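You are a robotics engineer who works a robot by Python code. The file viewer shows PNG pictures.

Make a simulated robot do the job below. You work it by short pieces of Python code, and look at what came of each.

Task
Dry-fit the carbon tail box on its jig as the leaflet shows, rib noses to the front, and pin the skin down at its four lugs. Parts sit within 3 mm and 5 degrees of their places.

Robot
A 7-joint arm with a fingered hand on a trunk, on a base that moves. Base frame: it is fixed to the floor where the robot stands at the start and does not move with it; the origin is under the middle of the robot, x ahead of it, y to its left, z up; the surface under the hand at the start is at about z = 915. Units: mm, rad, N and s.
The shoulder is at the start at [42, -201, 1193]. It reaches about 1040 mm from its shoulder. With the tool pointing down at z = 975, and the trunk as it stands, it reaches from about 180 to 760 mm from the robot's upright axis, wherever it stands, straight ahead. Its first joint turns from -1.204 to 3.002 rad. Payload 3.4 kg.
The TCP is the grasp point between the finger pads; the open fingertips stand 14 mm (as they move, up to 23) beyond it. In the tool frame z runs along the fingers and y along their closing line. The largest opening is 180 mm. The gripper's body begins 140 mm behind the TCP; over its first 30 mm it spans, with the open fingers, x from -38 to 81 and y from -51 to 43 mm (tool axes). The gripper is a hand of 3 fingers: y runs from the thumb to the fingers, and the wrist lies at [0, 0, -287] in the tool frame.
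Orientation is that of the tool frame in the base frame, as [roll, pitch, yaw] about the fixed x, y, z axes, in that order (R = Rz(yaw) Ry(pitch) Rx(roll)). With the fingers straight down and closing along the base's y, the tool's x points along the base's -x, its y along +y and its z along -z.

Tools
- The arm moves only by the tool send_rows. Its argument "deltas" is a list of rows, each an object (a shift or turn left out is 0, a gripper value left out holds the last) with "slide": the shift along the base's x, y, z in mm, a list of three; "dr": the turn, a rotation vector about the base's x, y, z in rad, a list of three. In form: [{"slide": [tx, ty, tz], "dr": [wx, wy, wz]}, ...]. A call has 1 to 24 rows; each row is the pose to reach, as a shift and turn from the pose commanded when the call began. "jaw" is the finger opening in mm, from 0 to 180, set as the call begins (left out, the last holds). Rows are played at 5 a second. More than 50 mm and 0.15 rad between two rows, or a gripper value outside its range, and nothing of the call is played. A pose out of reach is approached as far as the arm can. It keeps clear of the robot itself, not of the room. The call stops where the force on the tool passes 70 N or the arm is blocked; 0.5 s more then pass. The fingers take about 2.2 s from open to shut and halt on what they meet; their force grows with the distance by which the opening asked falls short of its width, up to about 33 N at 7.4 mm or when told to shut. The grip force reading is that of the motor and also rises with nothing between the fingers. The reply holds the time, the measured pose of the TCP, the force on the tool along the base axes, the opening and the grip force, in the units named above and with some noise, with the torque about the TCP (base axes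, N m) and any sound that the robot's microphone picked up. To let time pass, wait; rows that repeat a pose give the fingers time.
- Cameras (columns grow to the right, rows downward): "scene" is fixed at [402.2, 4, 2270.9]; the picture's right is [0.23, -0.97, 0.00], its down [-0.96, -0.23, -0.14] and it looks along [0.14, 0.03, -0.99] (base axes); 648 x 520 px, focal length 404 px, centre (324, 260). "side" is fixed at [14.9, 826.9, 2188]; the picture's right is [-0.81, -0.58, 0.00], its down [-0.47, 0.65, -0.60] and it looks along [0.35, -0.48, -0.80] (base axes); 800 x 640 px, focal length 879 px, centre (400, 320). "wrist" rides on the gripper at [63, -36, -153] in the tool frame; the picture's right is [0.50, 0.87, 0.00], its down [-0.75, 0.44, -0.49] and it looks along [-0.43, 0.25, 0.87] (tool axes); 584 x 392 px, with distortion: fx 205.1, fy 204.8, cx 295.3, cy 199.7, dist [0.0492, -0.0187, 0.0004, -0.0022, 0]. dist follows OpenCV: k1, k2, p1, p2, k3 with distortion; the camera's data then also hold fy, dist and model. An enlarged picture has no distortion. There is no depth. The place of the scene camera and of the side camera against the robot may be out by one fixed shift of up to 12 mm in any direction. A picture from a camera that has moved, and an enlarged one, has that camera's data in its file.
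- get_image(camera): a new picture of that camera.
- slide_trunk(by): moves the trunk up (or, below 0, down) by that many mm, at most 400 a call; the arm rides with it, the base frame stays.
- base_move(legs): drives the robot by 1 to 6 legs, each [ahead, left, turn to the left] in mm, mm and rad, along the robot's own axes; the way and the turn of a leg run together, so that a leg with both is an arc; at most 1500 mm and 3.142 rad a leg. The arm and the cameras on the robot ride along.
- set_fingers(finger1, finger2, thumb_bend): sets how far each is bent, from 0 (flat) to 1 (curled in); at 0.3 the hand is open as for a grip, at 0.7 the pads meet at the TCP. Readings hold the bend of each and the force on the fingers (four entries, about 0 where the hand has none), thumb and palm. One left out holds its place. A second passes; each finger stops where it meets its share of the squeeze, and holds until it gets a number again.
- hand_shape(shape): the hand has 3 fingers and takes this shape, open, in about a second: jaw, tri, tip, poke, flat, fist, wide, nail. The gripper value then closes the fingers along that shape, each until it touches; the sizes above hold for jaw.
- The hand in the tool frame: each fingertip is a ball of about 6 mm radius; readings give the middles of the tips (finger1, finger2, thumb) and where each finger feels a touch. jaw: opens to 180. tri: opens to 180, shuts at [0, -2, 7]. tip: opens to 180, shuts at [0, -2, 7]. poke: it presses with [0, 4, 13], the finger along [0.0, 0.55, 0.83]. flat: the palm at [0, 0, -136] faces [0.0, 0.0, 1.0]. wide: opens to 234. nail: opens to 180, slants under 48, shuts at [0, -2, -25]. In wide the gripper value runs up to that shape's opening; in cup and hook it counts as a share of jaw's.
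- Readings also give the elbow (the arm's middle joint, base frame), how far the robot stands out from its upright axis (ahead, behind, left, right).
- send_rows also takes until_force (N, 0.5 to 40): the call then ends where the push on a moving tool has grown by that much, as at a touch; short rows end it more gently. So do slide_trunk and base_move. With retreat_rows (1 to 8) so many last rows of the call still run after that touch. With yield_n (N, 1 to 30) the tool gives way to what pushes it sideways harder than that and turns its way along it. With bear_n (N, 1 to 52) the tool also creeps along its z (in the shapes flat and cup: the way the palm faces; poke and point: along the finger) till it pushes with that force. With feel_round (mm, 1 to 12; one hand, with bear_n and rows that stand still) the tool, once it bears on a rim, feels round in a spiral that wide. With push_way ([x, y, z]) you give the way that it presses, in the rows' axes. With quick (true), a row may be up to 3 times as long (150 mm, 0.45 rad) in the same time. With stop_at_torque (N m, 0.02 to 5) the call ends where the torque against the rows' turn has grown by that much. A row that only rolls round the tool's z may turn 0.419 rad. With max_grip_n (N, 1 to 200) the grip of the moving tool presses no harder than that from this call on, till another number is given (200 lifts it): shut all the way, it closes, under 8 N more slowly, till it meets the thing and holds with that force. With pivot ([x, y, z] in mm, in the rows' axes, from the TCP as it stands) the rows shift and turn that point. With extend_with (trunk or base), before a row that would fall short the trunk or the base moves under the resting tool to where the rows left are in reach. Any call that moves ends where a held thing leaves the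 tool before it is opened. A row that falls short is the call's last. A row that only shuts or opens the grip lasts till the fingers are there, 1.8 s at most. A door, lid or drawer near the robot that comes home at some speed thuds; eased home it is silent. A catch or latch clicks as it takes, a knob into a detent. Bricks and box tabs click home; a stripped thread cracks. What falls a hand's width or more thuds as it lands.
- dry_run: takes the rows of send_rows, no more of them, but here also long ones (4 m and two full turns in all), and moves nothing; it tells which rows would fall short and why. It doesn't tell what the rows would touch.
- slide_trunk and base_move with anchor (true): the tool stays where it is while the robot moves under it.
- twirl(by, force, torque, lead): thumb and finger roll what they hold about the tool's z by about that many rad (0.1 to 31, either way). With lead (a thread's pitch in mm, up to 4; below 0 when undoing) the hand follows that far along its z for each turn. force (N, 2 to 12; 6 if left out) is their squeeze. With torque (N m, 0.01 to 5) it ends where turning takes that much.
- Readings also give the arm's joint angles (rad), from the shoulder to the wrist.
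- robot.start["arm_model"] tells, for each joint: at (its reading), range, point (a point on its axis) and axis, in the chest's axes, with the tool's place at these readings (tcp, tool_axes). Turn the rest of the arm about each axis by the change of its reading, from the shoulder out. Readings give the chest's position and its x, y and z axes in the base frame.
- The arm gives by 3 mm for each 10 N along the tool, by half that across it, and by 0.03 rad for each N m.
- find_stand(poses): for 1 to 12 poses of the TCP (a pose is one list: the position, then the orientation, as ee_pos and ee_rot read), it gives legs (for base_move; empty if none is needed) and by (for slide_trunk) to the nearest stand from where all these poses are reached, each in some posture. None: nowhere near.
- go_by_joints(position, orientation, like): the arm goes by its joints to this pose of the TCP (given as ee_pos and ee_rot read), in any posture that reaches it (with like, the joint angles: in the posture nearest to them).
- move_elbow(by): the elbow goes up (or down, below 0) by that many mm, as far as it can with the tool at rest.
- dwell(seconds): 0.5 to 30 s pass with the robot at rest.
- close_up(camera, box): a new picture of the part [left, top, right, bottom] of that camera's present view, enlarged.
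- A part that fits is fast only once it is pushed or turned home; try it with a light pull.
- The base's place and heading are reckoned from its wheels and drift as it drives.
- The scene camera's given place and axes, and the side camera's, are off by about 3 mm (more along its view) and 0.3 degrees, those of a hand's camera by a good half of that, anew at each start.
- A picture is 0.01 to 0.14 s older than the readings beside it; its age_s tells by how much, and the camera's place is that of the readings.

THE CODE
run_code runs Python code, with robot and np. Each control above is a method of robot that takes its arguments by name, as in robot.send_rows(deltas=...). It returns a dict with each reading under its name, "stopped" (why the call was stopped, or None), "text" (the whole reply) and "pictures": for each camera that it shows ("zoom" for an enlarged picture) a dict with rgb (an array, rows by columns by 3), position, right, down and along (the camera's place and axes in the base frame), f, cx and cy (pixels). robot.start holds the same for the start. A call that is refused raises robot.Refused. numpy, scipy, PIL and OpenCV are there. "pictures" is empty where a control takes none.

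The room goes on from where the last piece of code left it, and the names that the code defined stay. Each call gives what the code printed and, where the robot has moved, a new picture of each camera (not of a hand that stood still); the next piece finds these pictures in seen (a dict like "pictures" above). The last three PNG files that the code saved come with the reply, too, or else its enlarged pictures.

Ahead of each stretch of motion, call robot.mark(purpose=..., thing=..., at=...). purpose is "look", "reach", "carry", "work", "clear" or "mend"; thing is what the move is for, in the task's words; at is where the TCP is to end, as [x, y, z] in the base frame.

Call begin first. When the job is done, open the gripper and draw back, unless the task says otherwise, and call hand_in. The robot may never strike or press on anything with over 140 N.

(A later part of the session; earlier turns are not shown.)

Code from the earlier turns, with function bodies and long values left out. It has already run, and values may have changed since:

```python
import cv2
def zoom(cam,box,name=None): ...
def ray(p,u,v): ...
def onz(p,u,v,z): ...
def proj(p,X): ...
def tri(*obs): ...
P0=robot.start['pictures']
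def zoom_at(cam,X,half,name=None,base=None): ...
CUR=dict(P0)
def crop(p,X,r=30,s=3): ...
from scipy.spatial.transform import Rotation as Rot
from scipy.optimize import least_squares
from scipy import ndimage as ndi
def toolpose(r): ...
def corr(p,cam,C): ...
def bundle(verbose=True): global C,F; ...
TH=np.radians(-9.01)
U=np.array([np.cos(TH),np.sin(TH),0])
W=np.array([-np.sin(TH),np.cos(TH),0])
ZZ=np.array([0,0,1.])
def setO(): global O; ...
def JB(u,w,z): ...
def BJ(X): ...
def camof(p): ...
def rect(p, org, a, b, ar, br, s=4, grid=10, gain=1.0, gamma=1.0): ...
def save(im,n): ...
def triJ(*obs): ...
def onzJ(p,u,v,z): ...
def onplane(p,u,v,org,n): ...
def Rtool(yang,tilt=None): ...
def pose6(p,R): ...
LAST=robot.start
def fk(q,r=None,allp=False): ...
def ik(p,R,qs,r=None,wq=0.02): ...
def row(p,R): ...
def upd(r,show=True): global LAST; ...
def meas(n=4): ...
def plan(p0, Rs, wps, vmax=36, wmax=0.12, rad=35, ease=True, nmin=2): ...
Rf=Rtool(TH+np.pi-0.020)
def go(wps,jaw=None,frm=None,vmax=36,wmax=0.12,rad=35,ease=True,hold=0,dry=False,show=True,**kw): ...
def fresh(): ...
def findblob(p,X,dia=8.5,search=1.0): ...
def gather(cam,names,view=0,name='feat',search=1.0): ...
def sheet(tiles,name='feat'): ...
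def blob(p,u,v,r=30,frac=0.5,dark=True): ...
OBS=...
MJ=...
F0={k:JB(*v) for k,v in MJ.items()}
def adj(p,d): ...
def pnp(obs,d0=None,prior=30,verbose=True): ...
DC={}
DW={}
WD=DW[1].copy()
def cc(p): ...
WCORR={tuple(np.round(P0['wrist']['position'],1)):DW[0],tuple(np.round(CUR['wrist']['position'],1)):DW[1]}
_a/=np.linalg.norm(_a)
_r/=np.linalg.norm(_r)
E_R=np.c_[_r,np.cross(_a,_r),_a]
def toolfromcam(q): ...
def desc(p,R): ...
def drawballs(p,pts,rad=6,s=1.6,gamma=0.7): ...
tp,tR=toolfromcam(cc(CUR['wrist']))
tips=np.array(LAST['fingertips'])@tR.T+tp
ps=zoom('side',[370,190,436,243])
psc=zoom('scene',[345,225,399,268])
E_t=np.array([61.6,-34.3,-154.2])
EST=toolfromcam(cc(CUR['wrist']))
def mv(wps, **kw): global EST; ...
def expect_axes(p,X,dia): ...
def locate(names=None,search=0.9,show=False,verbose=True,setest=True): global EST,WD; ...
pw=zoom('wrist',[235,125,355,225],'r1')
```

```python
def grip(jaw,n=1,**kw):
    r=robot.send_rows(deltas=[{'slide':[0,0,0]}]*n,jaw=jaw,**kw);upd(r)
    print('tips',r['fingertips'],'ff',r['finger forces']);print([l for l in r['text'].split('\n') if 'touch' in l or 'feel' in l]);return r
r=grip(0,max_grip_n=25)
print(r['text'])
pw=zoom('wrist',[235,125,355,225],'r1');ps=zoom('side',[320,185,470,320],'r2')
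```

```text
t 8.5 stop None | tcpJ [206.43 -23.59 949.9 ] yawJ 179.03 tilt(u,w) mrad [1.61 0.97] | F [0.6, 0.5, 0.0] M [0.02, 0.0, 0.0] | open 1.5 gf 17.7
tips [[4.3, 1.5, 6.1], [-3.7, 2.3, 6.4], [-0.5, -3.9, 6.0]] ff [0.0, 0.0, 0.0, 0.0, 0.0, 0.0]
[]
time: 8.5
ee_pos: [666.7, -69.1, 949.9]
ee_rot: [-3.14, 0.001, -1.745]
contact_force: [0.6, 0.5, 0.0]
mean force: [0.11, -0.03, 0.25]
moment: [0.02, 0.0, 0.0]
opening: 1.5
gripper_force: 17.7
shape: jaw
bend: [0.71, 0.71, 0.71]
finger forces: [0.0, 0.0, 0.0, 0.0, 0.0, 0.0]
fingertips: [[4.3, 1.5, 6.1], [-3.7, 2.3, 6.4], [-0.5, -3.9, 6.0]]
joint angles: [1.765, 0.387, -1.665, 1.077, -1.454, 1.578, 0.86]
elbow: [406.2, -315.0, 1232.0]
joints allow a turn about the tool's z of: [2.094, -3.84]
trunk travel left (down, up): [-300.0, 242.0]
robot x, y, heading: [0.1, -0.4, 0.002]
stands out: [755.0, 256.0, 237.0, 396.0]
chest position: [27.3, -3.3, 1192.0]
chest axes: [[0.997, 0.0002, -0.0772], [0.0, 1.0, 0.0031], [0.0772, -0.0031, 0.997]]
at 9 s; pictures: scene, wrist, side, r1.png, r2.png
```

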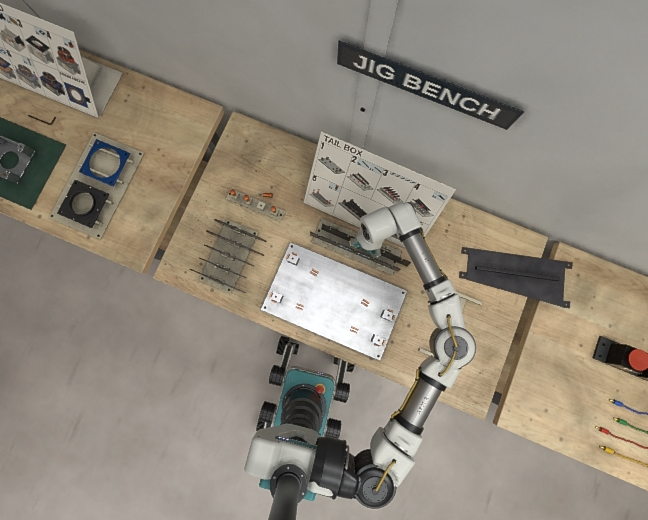

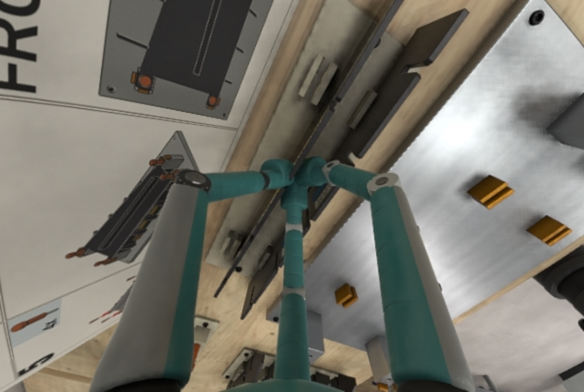

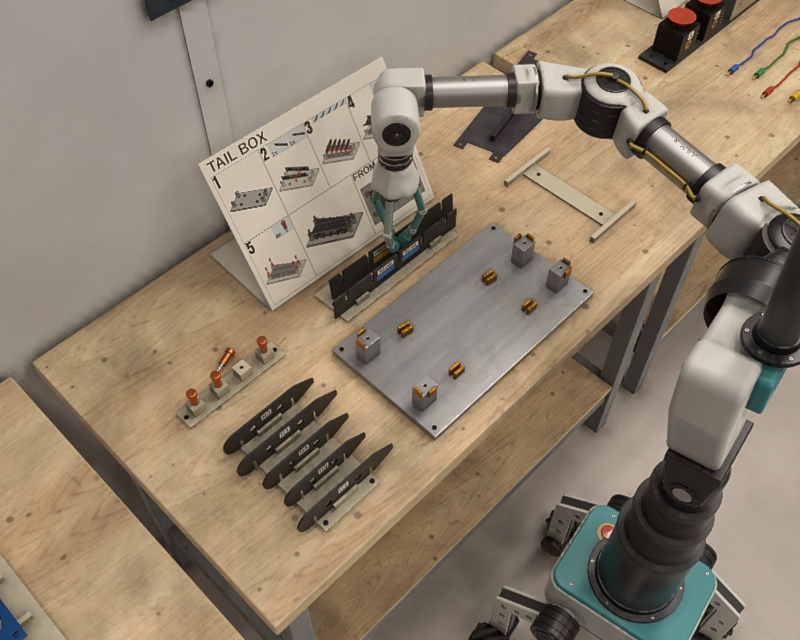

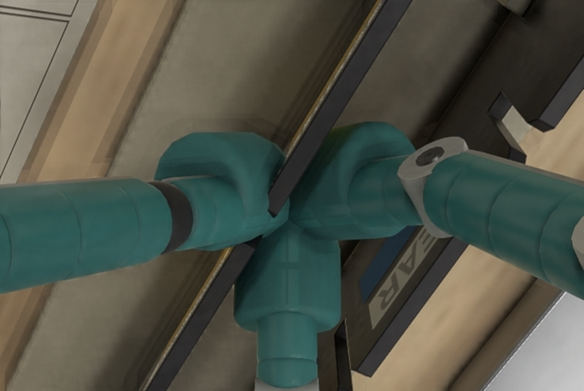

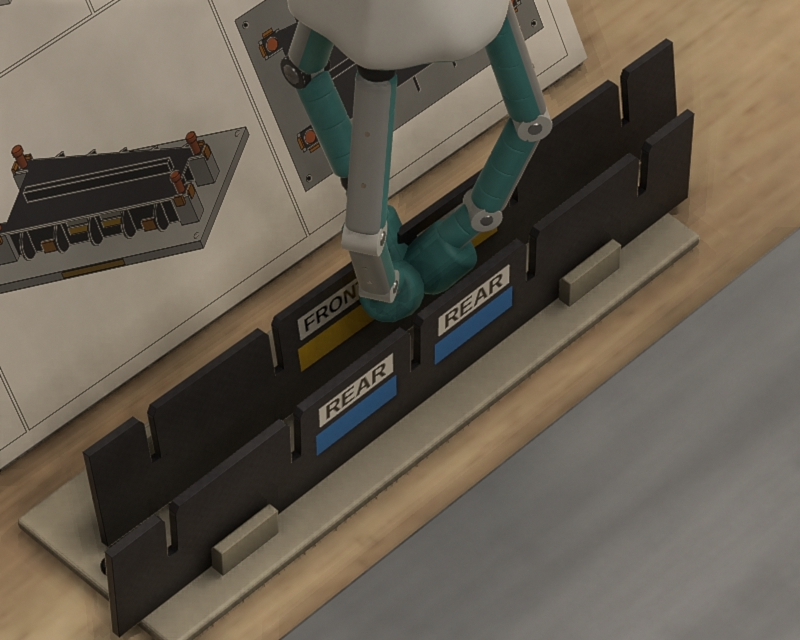

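```python
fresh()
a1=zoom('side',[315,245,381,298],'a1');a2=zoom('scene',[300,210,354,253],'a2');a3=zoom('side',[368,215,434,268],'a3')
```

```text
at 9 s; pictures: a1.png, a2.png, a3.png
```

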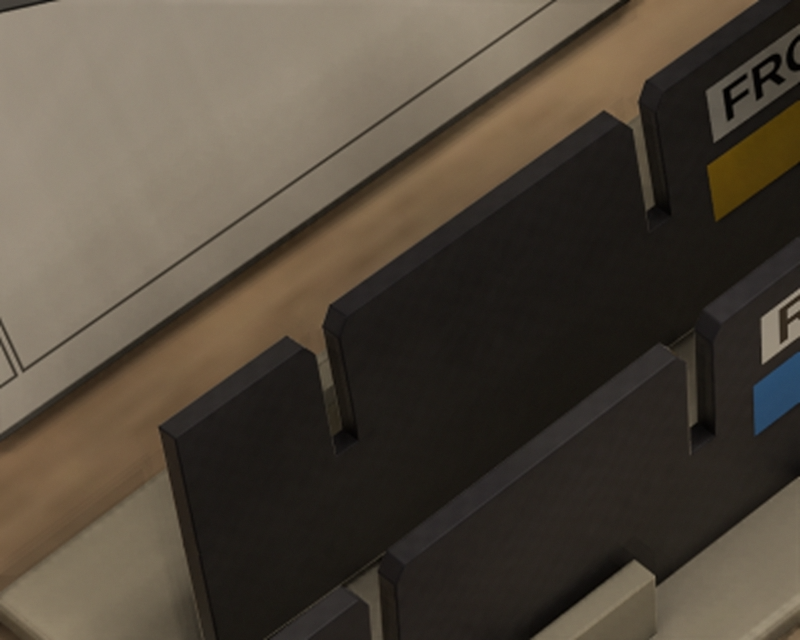

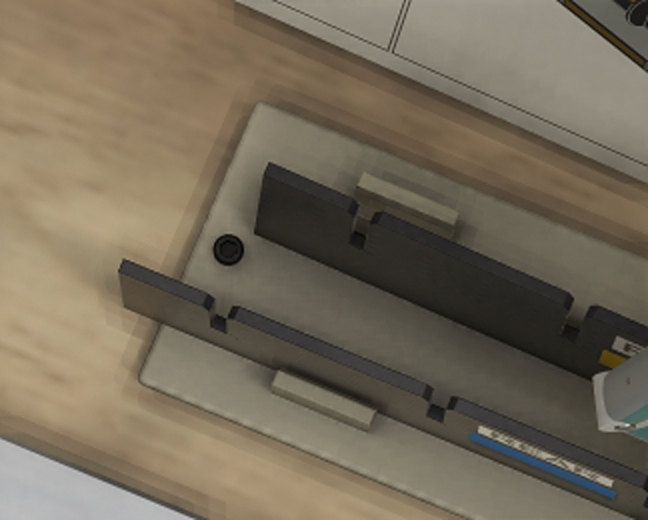

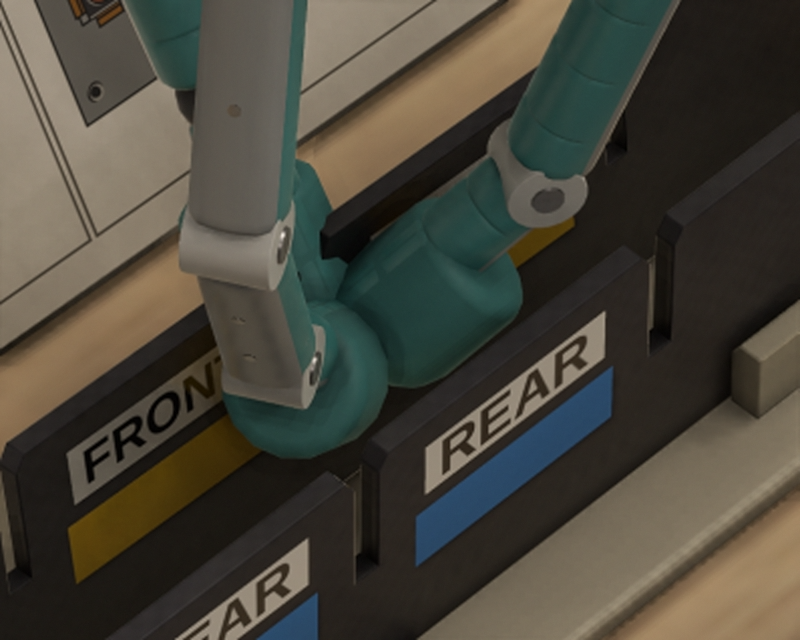

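```python
a4=zoom('side',[410,185,476,238],'a4');a5=zoom('scene',[366,232,420,275],'a5');a6=zoom('wrist',[258,150,330,205],'a6')
```

```text
at 9 s; pictures: a4.png, a5.png, a6.png
```

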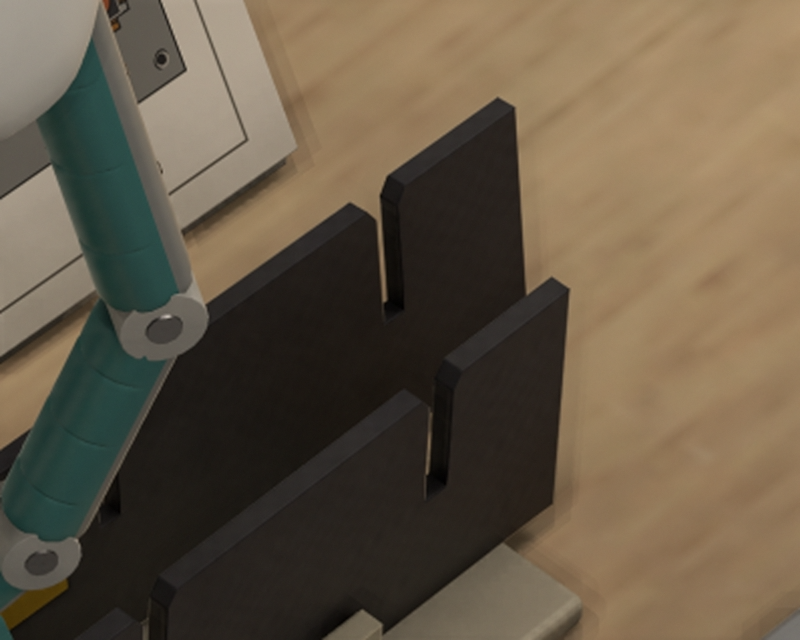

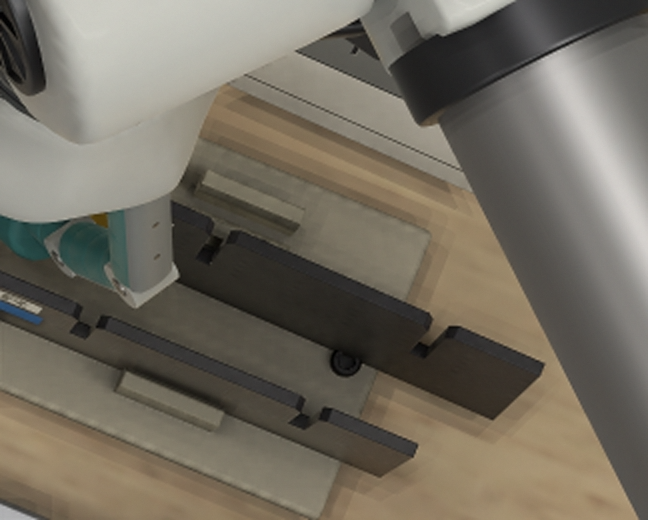

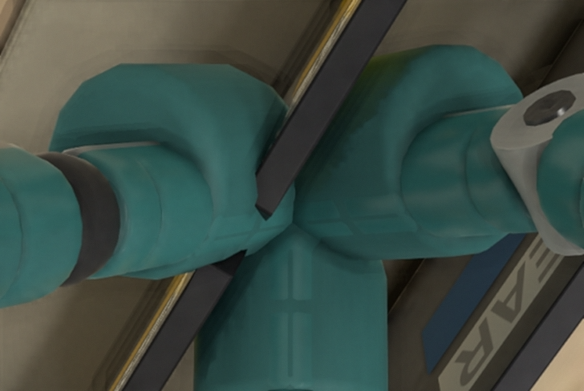

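```python
print('TBL',triJ((a2,269,162),(a1,160,428)),'TFL',triJ((a2,265,172),(a1,175,439)))
print('TBR',triJ((a5,545,365),(a4,499,98)),'TFR',triJ((a5,540,375),(a4,515,108)))
print('BFL',onzJ(a2,255,234,904.5),'BFR',onzJ(a5,493,419,904.5))
print('rear TBL',onzJ(a2,124,259,954.5),'rear TBR',triJ((a5,418,446),(a4,553,278)))
print(desc(*EST))
```

```text
TBL (array([217.67, 134.49, 955.37]), [0.14, 0.14]) TFL (array([214.58, 134.37, 955.36]), [0.07, 0.07])
TBR (array([ 210.9 , -185.74,  953.55]), [0.03, 0.03]) TFR (array([ 207.54, -185.56,  953.85]), [0.2, 0.2])
BFL [207.52 134.62 904.5 ] BFR [ 201.1  -185.11  904.5 ]
rear TBL [176.89 160.79 954.5 ] rear TBR (array([ 176.58, -161.5 ,  954.62]), [0.26, 0.26])
J [205.87 -25.86 948.56] yaw 178.84 tilt [0.36 1.07]
at 9 s; pictures: none, as the robot has not moved
```

```python
robot.mark(purpose='mend',thing='front spar',at=[float(v) for v in JB(204,-8,947)])
r=grip(15)
fresh()
a6=zoom('wrist',[235,125,355,225],'r1');a2=zoom('scene',[300,210,354,253],'a2');a5=zoom('scene',[366,232,420,275],'a5')
```

```text
t 9.5 stop None | tcpJ [206.31 -23.51 950.2 ] yawJ 179.03 tilt(u,w) mrad [1.61 0.97] | F [-0.2, 0.3, 0.1] M [0.02, 0.01, -0.02] | open 16.2 gf 0.0
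tips [[11.7, 6.7, 7.6], [-12.3, 6.7, 7.3], [0.1, -16.8, 7.5]] ff [0.1, 0.0, 0.0, 0.1, 10.2, 0.0]
['touch: [-, -, [-1.2, -16.7, 6.1]]']
at 10 s; pictures: scene, wrist, side, r1.png, a2.png, a5.png
```

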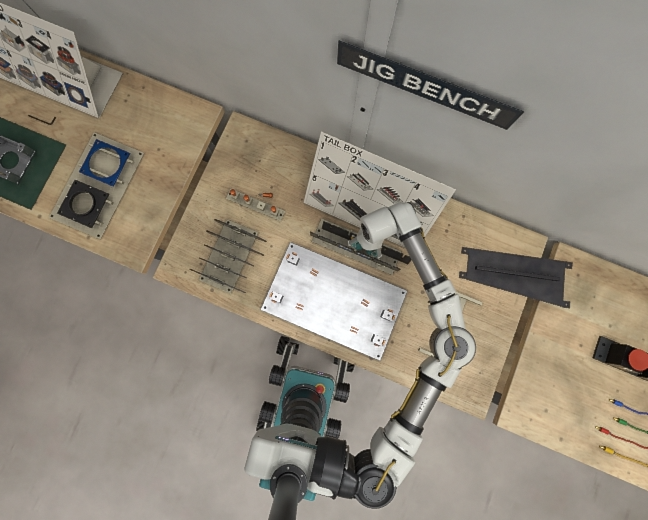

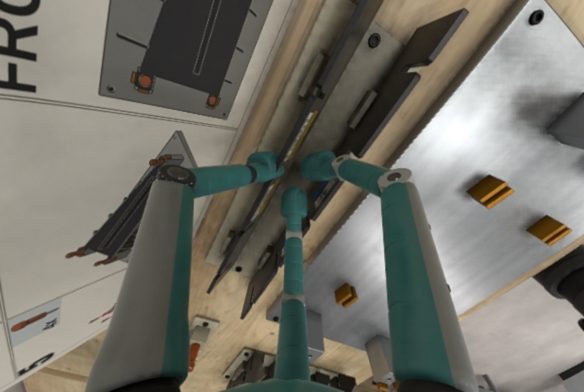

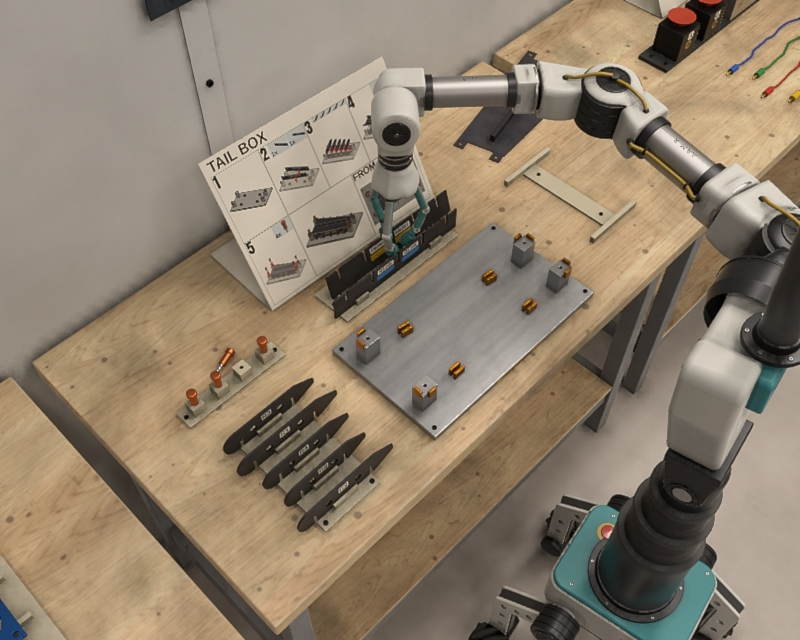

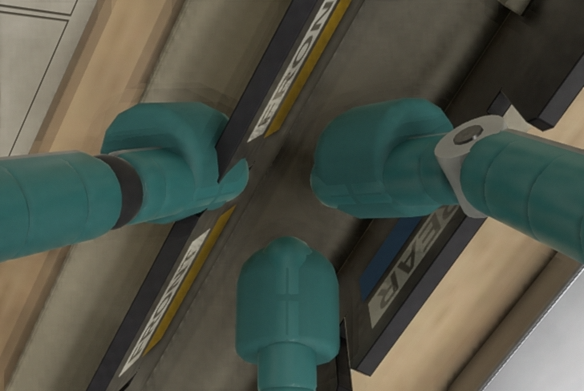

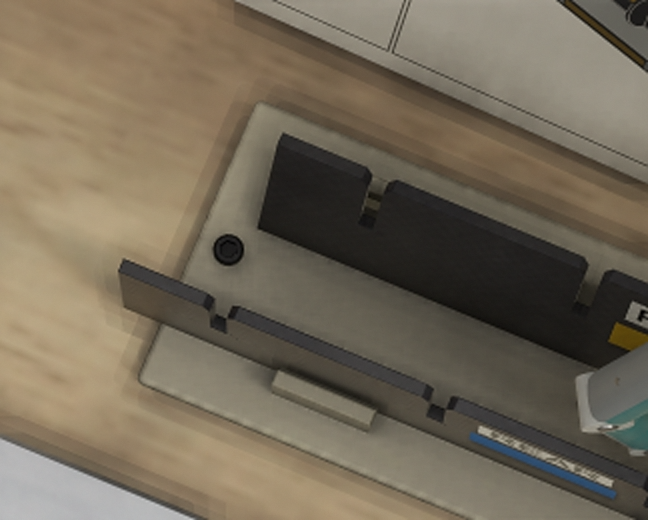

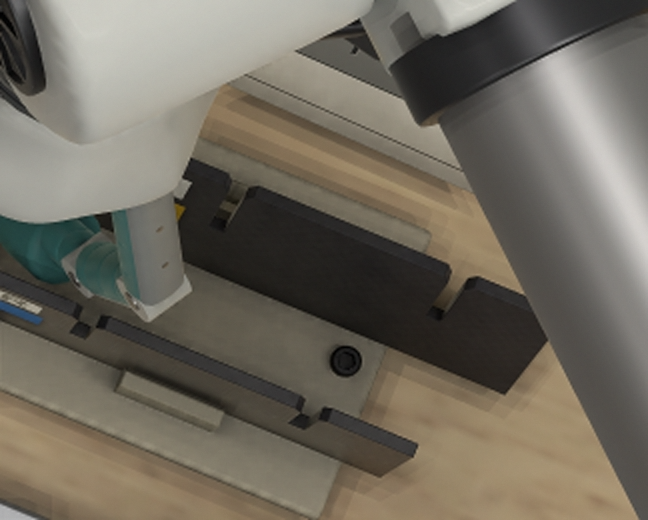

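```python
a1=zoom('side',[312,240,378,293],'a1');a4=zoom('side',[408,183,474,236],'a4')
print('BFL',onzJ(a2,259,228,905.5),'BFR',onzJ(a5,506,394,905.5))
print('TFL',onzJ(a2,278,144,953),'TBL',onzJ(a2,282,133,952))
r=robot.dwell(seconds=0.5);upd(r);print(r['finger forces'],r.get('touch'),r['fingertips'],r.get('mean force'))
```

```text
BFL [209.39 134.16 905.5 ] BFR [ 209.   -185.78  905.5 ]
TFL [223.75 134.31 953.  ] TBL [227.29 134.59 952.  ]
t 10.0 stop None | tcpJ [206.41 -23.49 950.2 ] yawJ 179.03 tilt(u,w) mrad [1.61 0.97] | F [0.2, 0.4, -1.7] M [0.06, 0.05, 0.02] | open 15.4 gf 0.1
[0.0, 0.1, 0.1, 0.1, 10.2, 0.0] [None, None, [-1.4, -15.8, 5.9]] [[12.4, 7.2, 6.3], [-12.3, 6.7, 7.3], [-0.3, -14.6, 7.6]] [-0.35, 0.42, -0.65]
at 10 s; pictures: scene, wrist, side, a1.png, a4.png
```

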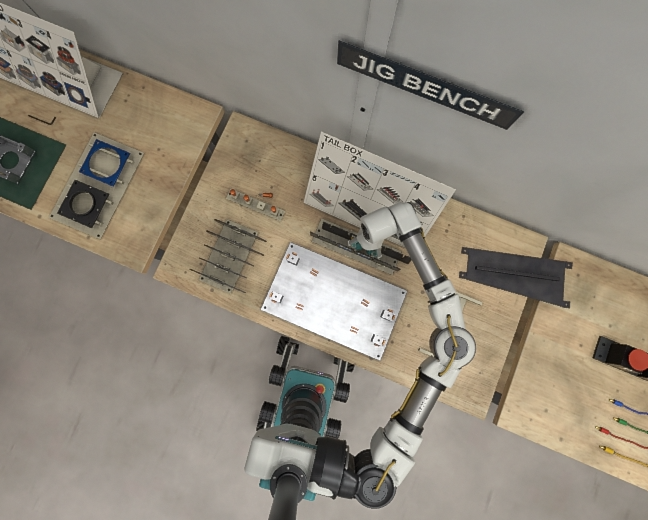

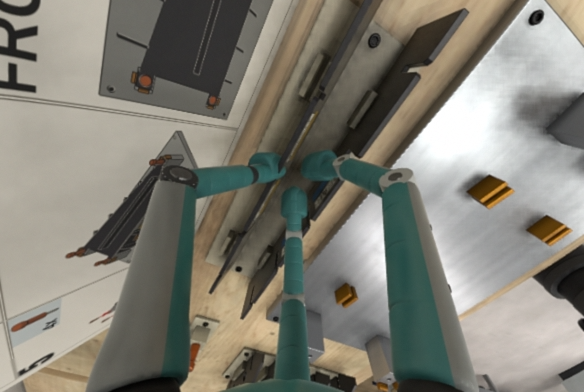

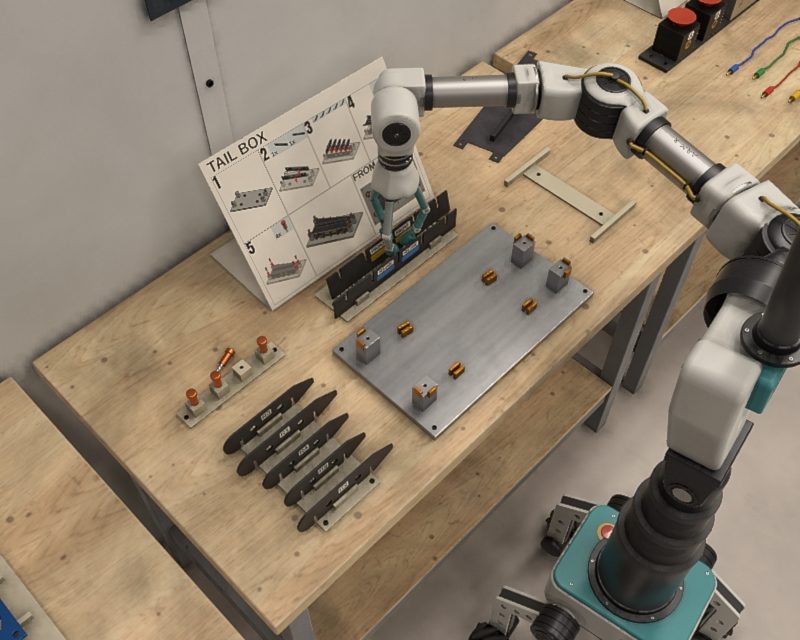

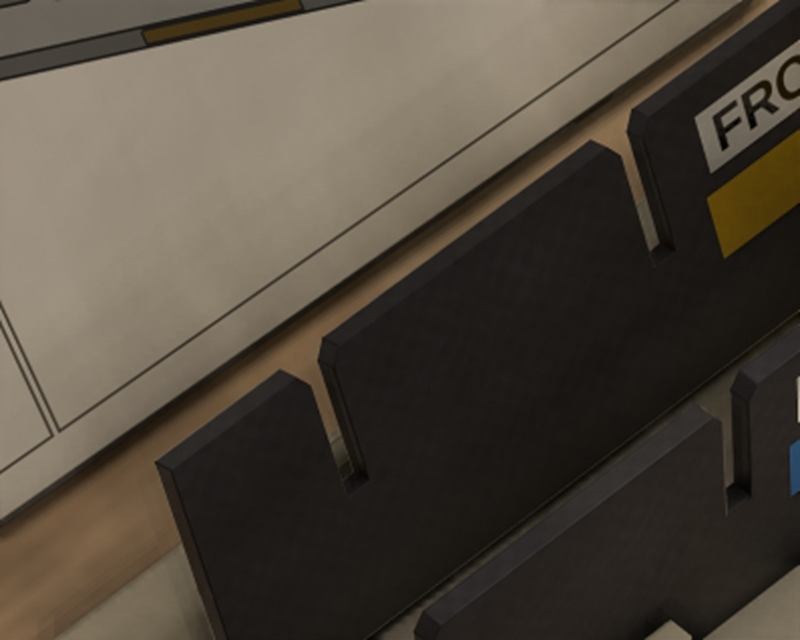

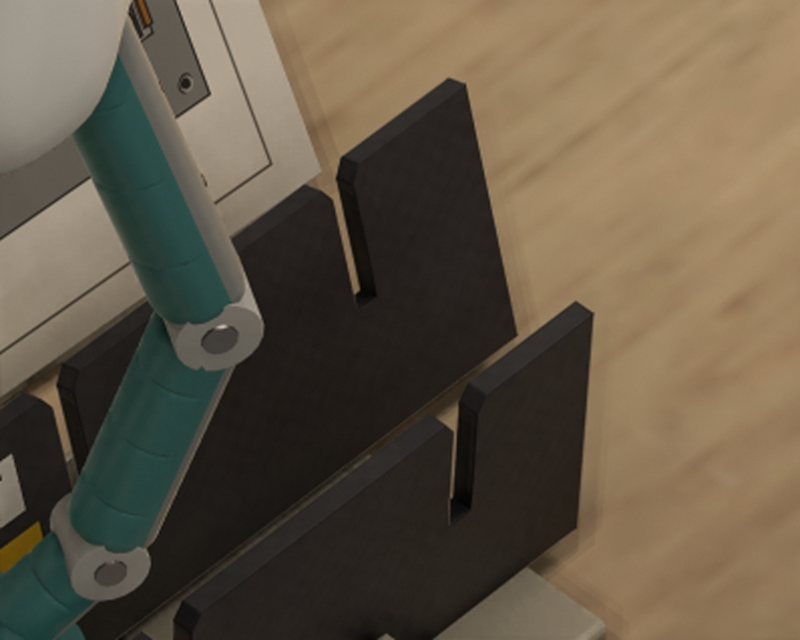

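```python
robot.mark(purpose='mend',thing='front spar',at=[float(v) for v in EST[0]-[0,0,1.5]])
r=mv([(EST[0]-[0,0,1.5],None)],jaw=0,max_grip_n=7,ease=False,hold=9)
print(r['finger forces'],r.get('touch'),r['fingertips'],r.get('mean force'))
fresh()
a6=zoom('wrist',[235,125,355,225],'r1');a2=zoom('scene',[300,210,354,253],'a2');a5=zoom('scene',[366,232,420,275],'a5')
```

```text
t 12.4 stop None | tcpJ [206.56 -23.78 949.4 ] yawJ 179.03 tilt(u,w) mrad [2.61 0.96] | F [0.9, 0.2, 2.1] M [-0.01, -0.03, 0.02] | open 0.3 gf 7.3
[0.1, 0.1, 0.1, 0.0, 16.4, 0.0] [None, None, [-0.1, -5.0, 8.0]] [[4.9, 2.4, 6.8], [-4.1, 3.4, 7.3], [0.1, -5.0, 6.9]] [0.94, -0.04, 2.46]
at 12 s; pictures: scene, wrist, side, r1.png, a2.png, a5.png
```

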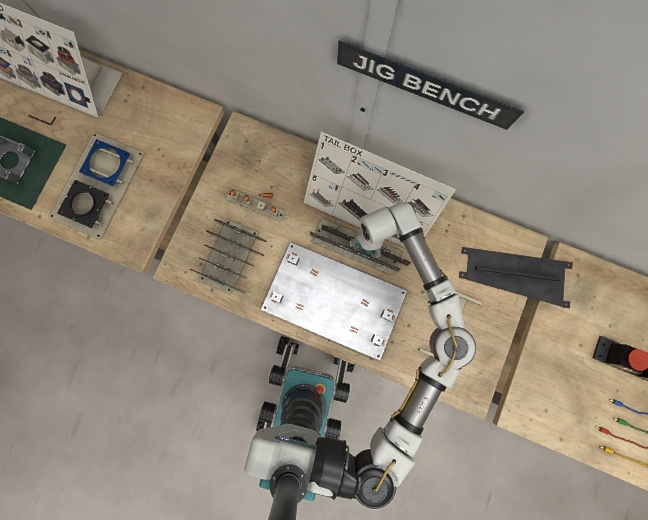

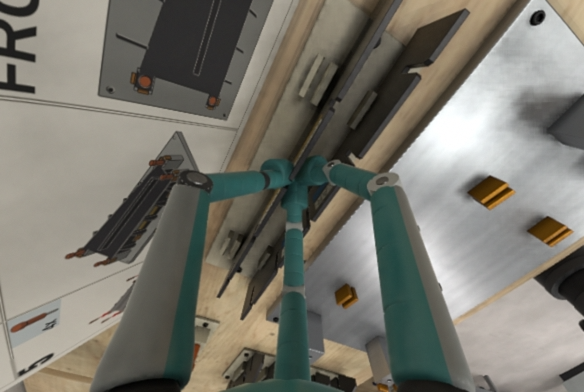

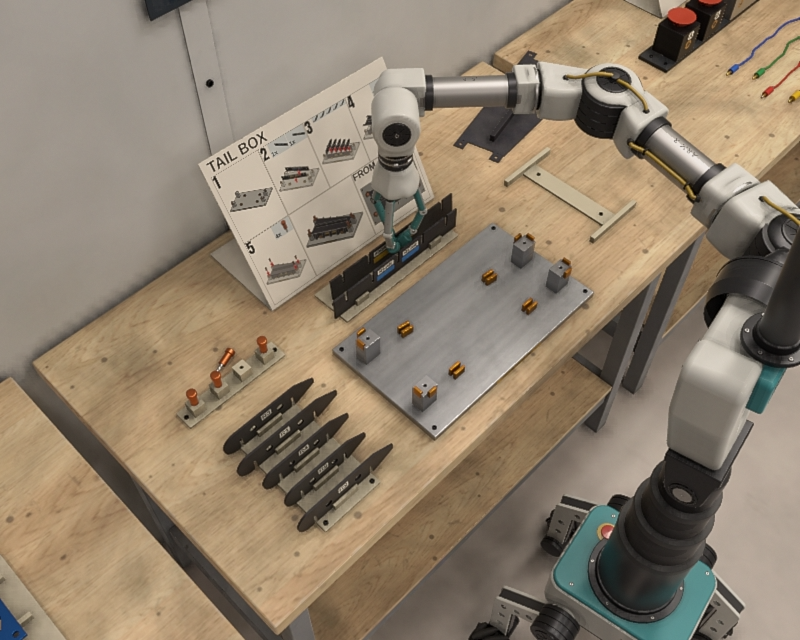

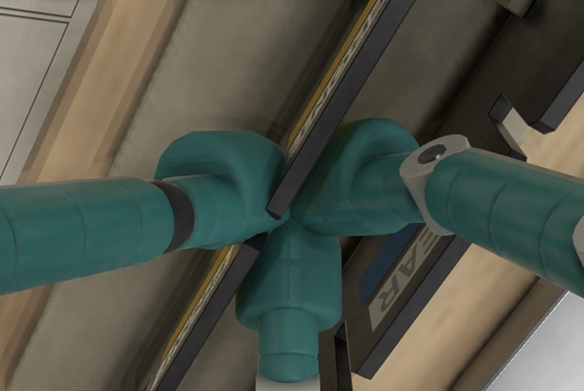

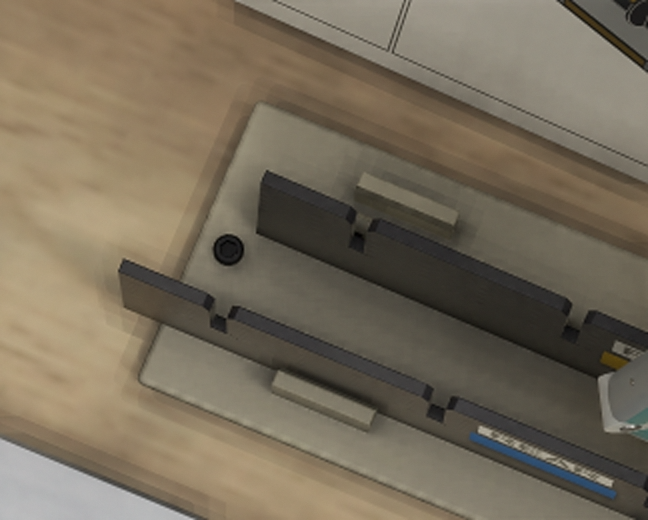

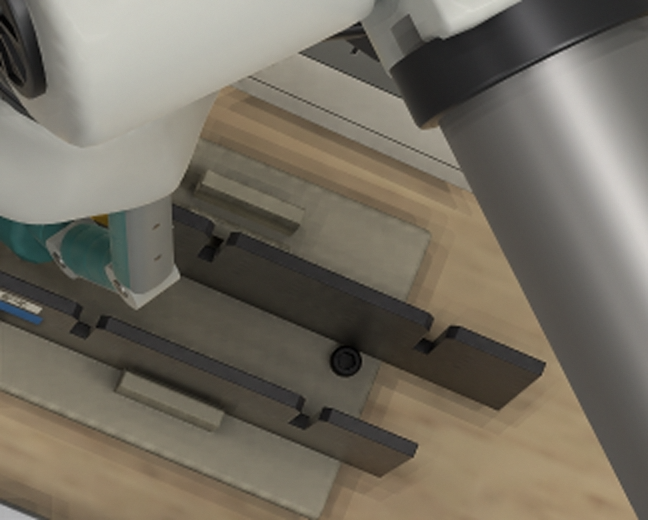

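```python
print('TBL',onzJ(a2,266,170,954.4),'TFL',onzJ(a2,262,181,954.6),'BFL',onzJ(a2,257,233,904.7))
print('TBR',onzJ(a5,546,364,954.4),'TFR',onzJ(a5,542,375,954.6),'BFR',onzJ(a5,499,410,904.7))
```

```text
TBL [215.35 134.39 954.4 ] TFL [212.   134.18 954.6 ] BFL [207.97 134.19 904.7 ]
TBR [ 211.07 -185.78  954.4 ] TFR [ 207.76 -185.83  954.6 ] BFR [ 204.12 -185.72  904.7 ]
at 12 s; pictures: none, as the robot has not moved
```

```python
def spar_outline(L,pitch):
    pts=[(-L/2,0),(L/2,0),(L/2,50)]
    for i in(2,1,0,-1,-2):
        c=i*pitch;pts+=[(c+4.6,50),(c+2.6,47.5),(c+2.6,25),(c-2.6,25),(c-2.6,47.5),(c-4.6,50)]
    return np.array(pts+[(-L/2,50)],float)
def rib_outline(d):
    # x toward the nose, origin under the middle between the slots
    h=d/2;pts=[(-h-50,19),(-h-9,0)]
    for c in(-h,h): pts+=[(c-4.6,0),(c-2.6,2.5),(c-2.6,25),(c+2.6,25),(c+2.6,2.5),(c+4.6,0)]
    for t in np.linspace(-np.pi/2,np.pi/2,9): pts.append((h+8+26*np.cos(t),25+25*np.sin(t)))
    return np.array(pts+[(-h-9,50),(-h-50,31)],float)
OUT={'front':spar_outline(320,65),'rear':spar_outline(323.1,65.64)}
RD={'R1':128.26,'R2':119.13,'R3':110,'R4':100.87,'R5':91.74}
for k,d in RD.items(): OUT[k]=rib_outline(d)
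def platepose(u,w,z,ang,lean=0,pitch=0):
    # ang: direction of the plate's x in the jig frame (0 = along u)
    x=np.cos(ang)*U+np.sin(ang)*W;R=np.c_[x,np.cross(ZZ,x),ZZ]
    return JB(u,w,z),R@Rot.from_rotvec([lean,pitch,0]).as_matrix()
def pdesc(T):
    p,R=T;x=R[:,0]
    return 'J %s ang %.2f  lean %.2f pitch %.2f deg'%(BJ(p),np.degrees(np.arctan2(x@W,x@U)),np.degrees(np.arcsin(R[2,1])),np.degrees(np.arcsin(-x[2])))
def samples(out,step=1.5,minlen=6):
    P=[];D=[]
    for a,b in zip(out,np.roll(out,-1,0)):
        L=np.linalg.norm(b-a)
        if L<minlen: continue
        n=max(int((L-2)/step),1)
        for t in (np.arange(n)+.5)/n: P.append(a+(b-a)*(1+t*(L-2))/L);D.append((b-a)/L)
    return np.array(P),np.array(D)
def to3(P,y): return np.c_[P[:,0],np.full(len(P),y),P[:,1]]
def silh(out,th,T,q,shape,keep=None):
    p,R=T;P,D=samples(out)
    if keep is not None: m=keep(P);P=P[m];D=D[m]
    s=3;mask=np.zeros((shape[0]*s,shape[1]*s),np.uint8)
    def pr(X): return proj(q,X@R.T+p)
    if (((to3(out,0)@R.T+p)-q['position'])@q['along']).min()<15: 
        dense=samples(out,2,0)[0];ok=(((to3(dense,0)@R.T+p)-q['position'])@q['along'])>15;o2=dense[ok]
    else: o2=out
    A=pr(to3(o2,-th/2));B=pr(to3(o2,th/2))
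    f=lambda a:np.round(np.clip((a+.5)*s-.5,-2e4,2e4)*16).astype(np.int32)
    for poly in[A,B]+[np.array([A[i],A[(i+1)%len(A)],B[(i+1)%len(A)],B[i]]) for i in range(len(A))]: cv2.fillPoly(mask,[f(poly)],1,8,4)
    Xs=[];Ns=[]
    def inside(uv):
        ij=np.round((uv+.5)*s-.5).astype(int);ok=(ij[:,0]>=0)&(ij[:,0]<mask.shape[1])&(ij[:,1]>=0)&(ij[:,1]<mask.shape[0])
        r=np.ones(len(uv),bool);r[ok]=mask[ij[ok,1],ij[ok,0]]>0;return r
    for y in(-th/2,th/2):
        X=to3(P,y);uv=pr(X);t=pr(to3(P+D*.2,y))-uv;t/=np.linalg.norm(t,axis=1)[:,None]+1e-9;n=np.c_[t[:,1],-t[:,0]]
        front=((X@R.T+p-q['position'])@q['along'])>15
        for sg in(1,-1):
            m=front&~inside(uv+sg*n*1.0)&~inside(uv+sg*n*3.0)&inside(uv-sg*n*1.0)
            Xs.append(X[m]);Ns.append(sg*n[m])
    return np.vstack(Xs),np.vstack(Ns)
def fitplate(out,T,pics,th=4.0,ranges=(3.0,1.5,0.8,0.6),prior=(5,5,5,60,60,60),keep=None,name=None,thr=5,fixed=None):
    qs=[cc(p) for p in pics];gs=[cv2.GaussianBlur(p['rgb'].astype(np.float32).mean(2),(0,0),0.8) for p in pics]
    T0_=T;x=np.zeros(6)
    def TT(x): return T0_[0]+T0_[1]@x[:3],T0_[1]@Rot.from_rotvec(x[3:]*1e-3).as_matrix()
    for rg in ranges:
        T=TT(x);M=[]
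        for p,q,g in zip(pics,qs,gs):
            X,N=silh(out,th,T,q,g.shape,keep)
            if len(X)==0: M.append((X,N,N,1));continue
            Xw=X@T[1].T+T[0];uv=proj(q,Xw);sc_=p['f']/((Xw-q['position'])@q['along']);pxmm=np.median(sc_)
            r=max(rg*pxmm,2.5);ts=np.arange(-r-1,r+1.01,0.25)
            S_=uv[:,None,:]+ts[None,:,None]*N[:,None,:]
            prof=cv2.remap(g,S_[...,0].astype(np.float32),S_[...,1].astype(np.float32),cv2.INTER_CUBIC,borderMode=cv2.BORDER_REPLICATE)
            d=ndi.gaussian_filter1d(prof,2,axis=1,order=1)*4
            i=np.argmax(d[:,4:-4],1)+4;ar=np.arange(len(i));pk=d[ar,i]
            den=d[ar,i-1]-2*pk+d[ar,i+1];off=np.where(den<0,0.5*(d[ar,i-1]-d[ar,i+1])/np.minimum(den,-1e-6),0)
            rgb=cv2.remap(p['rgb'],(uv-N*3)[:,0:1].astype(np.float32),(uv-N*3)[:,1:2].astype(np.float32),cv2.INTER_LINEAR)[:,0].astype(float)
            ok=(pk>thr)&(i>4)&(i<len(ts)-5)&(rgb[:,1]-rgb[:,0]<12)&(rgb.mean(1)<130)
            tgt_=uv+(ts[i]+off*.25)[:,None]*N
            M.append((X[ok],N[ok],tgt_[ok],np.maximum(0.12*sc_[ok],0.5)))
        def res(x):
            T=TT(x);r=[((proj(q,X@T[1].T+T[0])-t)*N).sum(1)/sg for q,(X,N,t,sg) in zip(qs,M) if len(X)]
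            return np.r_[np.concatenate(r),3*x/np.array(prior)]
        s=least_squares(res,x,loss='cauchy',f_scale=1.0 if rg<2 else 3.0);x=s.x
    T=TT(x);sd=3*np.sqrt(np.diag(np.linalg.inv(s.jac.T@s.jac)))
    print(pdesc(T),'n',[len(m[0]) for m in M],'med',np.median(np.abs(s.fun)).round(2),'sd',sd)
    if name:
        ims=[]
        for p,q in zip(pics,qs):
            im=(255*(p['rgb']/255.)**0.7).astype(np.uint8).copy();X,N=silh(out,th,T,q,im.shape,keep)
            for u,v in (proj(q,X@T[1].T+T[0]) if len(X) else []): cv2.circle(im,(int(u*8),int(v*8)),5,(255,0,0),-1,cv2.LINE_AA,3)
            h=520;ims.append(cv2.resize(im,(int(im.shape[1]*h/im.shape[0]),h),interpolation=cv2.INTER_AREA))
        rows=[np.hstack(ims[i:i+2]) for i in range(0,len(ims),2)];wm=max(r.shape[1] for r in rows)
        save(np.vstack([np.pad(r,((0,0),(0,wm-r.shape[1]),(0,0))) for r in rows]),name)
    return T
def ends_pics(T,xs,z=25,cams=('scene','side')):
    return [zoom_at(c,T[0]+T[1]@[x,0,z],{'scene':54,'side':66,'wrist':90}[c]) for c in cams for x in xs]
TF=platepose(207.9,-25.8,904.5,np.pi/2-0.013,0.077)
pics=ends_pics(TF,(-115,115))
TF=fitplate(OUT['front'],TF,pics,name='r1')
TR=fitplate(OUT['rear'],platepose(175,-0.4,904.5,np.pi/2),pics,name='r2')
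```

```text
J [207.91 -25.27 905.18] ang 89.32  lean 4.03 pitch -0.08 deg n [257, 250, 129, 233] med 0.33 sd [0.08 0.08 0.16 2.06 1.05 0.53]
J [175.1   -0.04 905.3 ] ang 90.08  lean 0.07 pitch -0.18 deg n [339, 446, 128, 201] med 0.34 sd [0.12 0.09 0.17 1.69 1.57 0.67]
at 12 s; pictures: r1.png, r2.png
```

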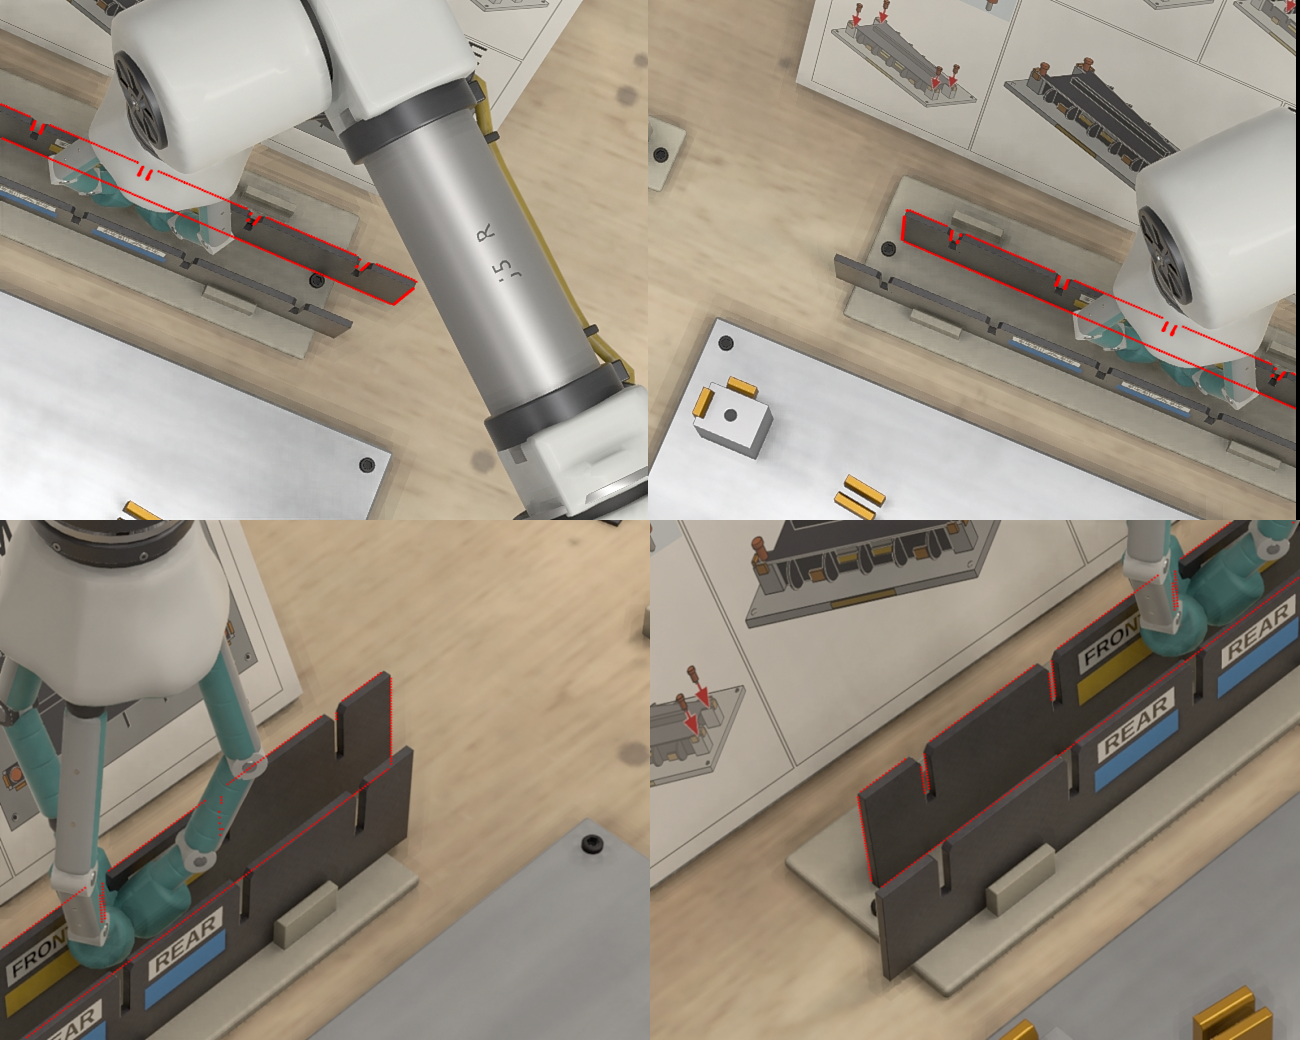

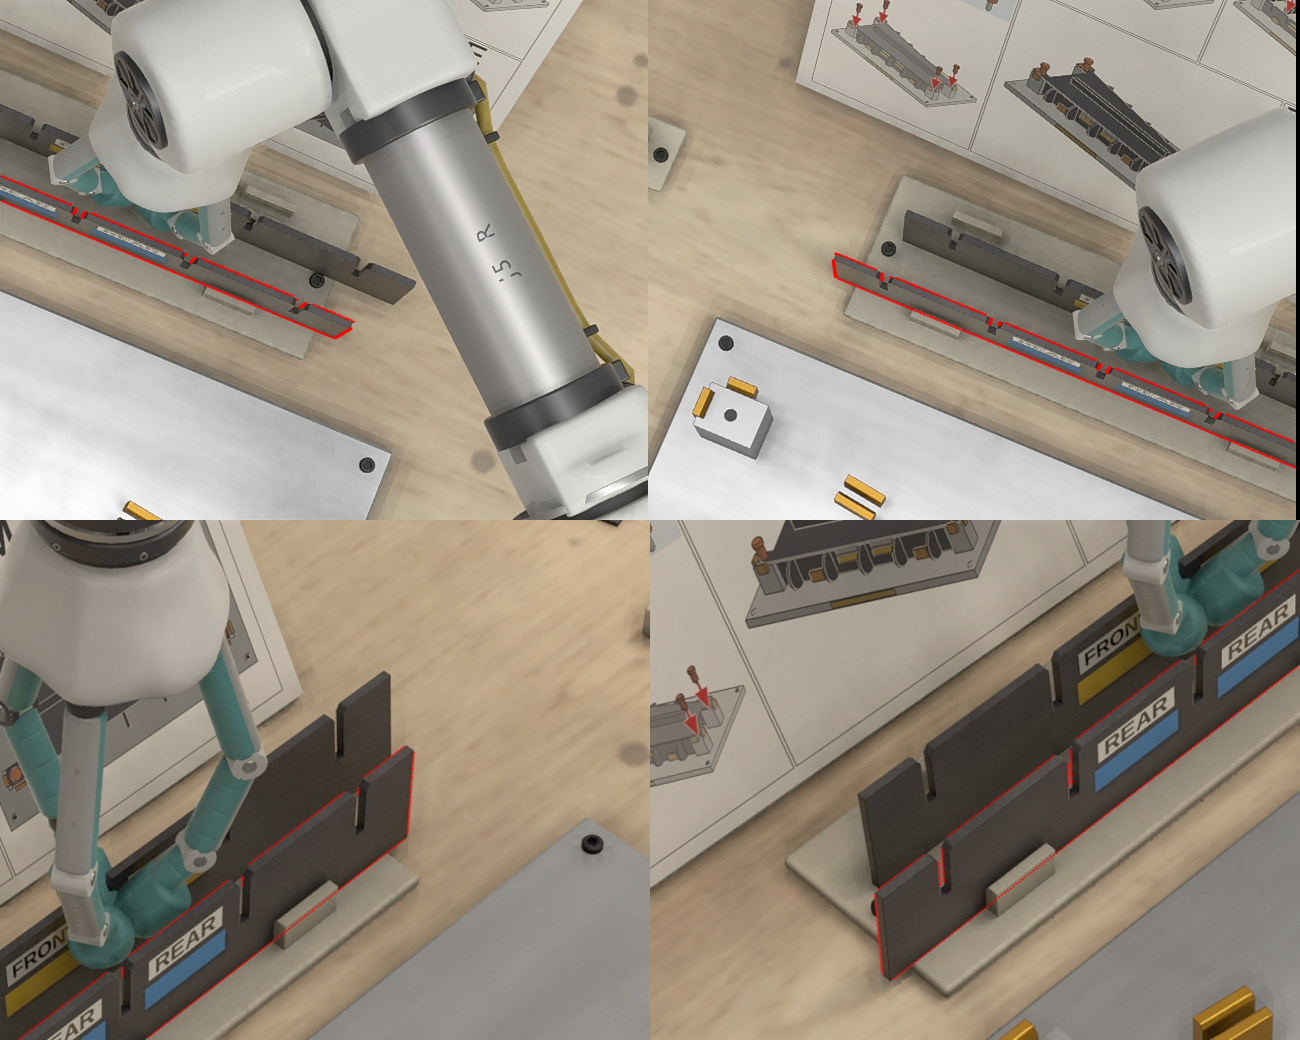

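```python
def rel(Tt,Tp): return Tt[1].T@(Tp[0]-Tt[0]),Tt[1].T@Tp[1]
def comp(Tt,Tr): return Tt[0]+Tt[1]@Tr[0],Tt[1]@Tr[1]
def toolfor(Tp,Tr):
    R=Tp[1]@Tr[1].T;return Tp[0]-R@Tr[0],R
REL=rel(EST,TF)
robot.mark(purpose='carry',thing='front spar',at=[float(v) for v in toolfor(platepose(-65,0,914,np.pi/2),REL)[0]])
r=mv([(EST[0]+[0,0,16],None)],vmax=8)
print(r['finger forces'],r.get('touch'))
fresh()
TF=comp(EST,REL);print('expect',pdesc(TF))
TF=fitplate(OUT['front'],TF,ends_pics(TF,(-115,115)),name='r1')
```

```text
t 13.7 stop None | tcpJ [206.24 -22.41 962.7 ] yawJ 179.03 tilt(u,w) mrad [1.61 0.97] | F [0.1, 0.7, -1.0] M [0.03, -0.01, 0.0] | open 0.3 gf 6.5
[0.0, 0.0, 0.1, 0.1, 17.2, 0.1] [None, None, [-1.6, -4.1, 6.8]]
expect J [207.91 -25.27 921.18] ang 89.32  lean 4.03 pitch -0.08 deg
J [202.51 -24.91 919.82] ang 89.06  lean 12.01 pitch 0.34 deg n [271, 257, 275, 302] med 0.46 sd [0.08 0.1  0.13 1.5  0.87 0.59]
at 14 s; pictures: scene, wrist, side, r1.png
```

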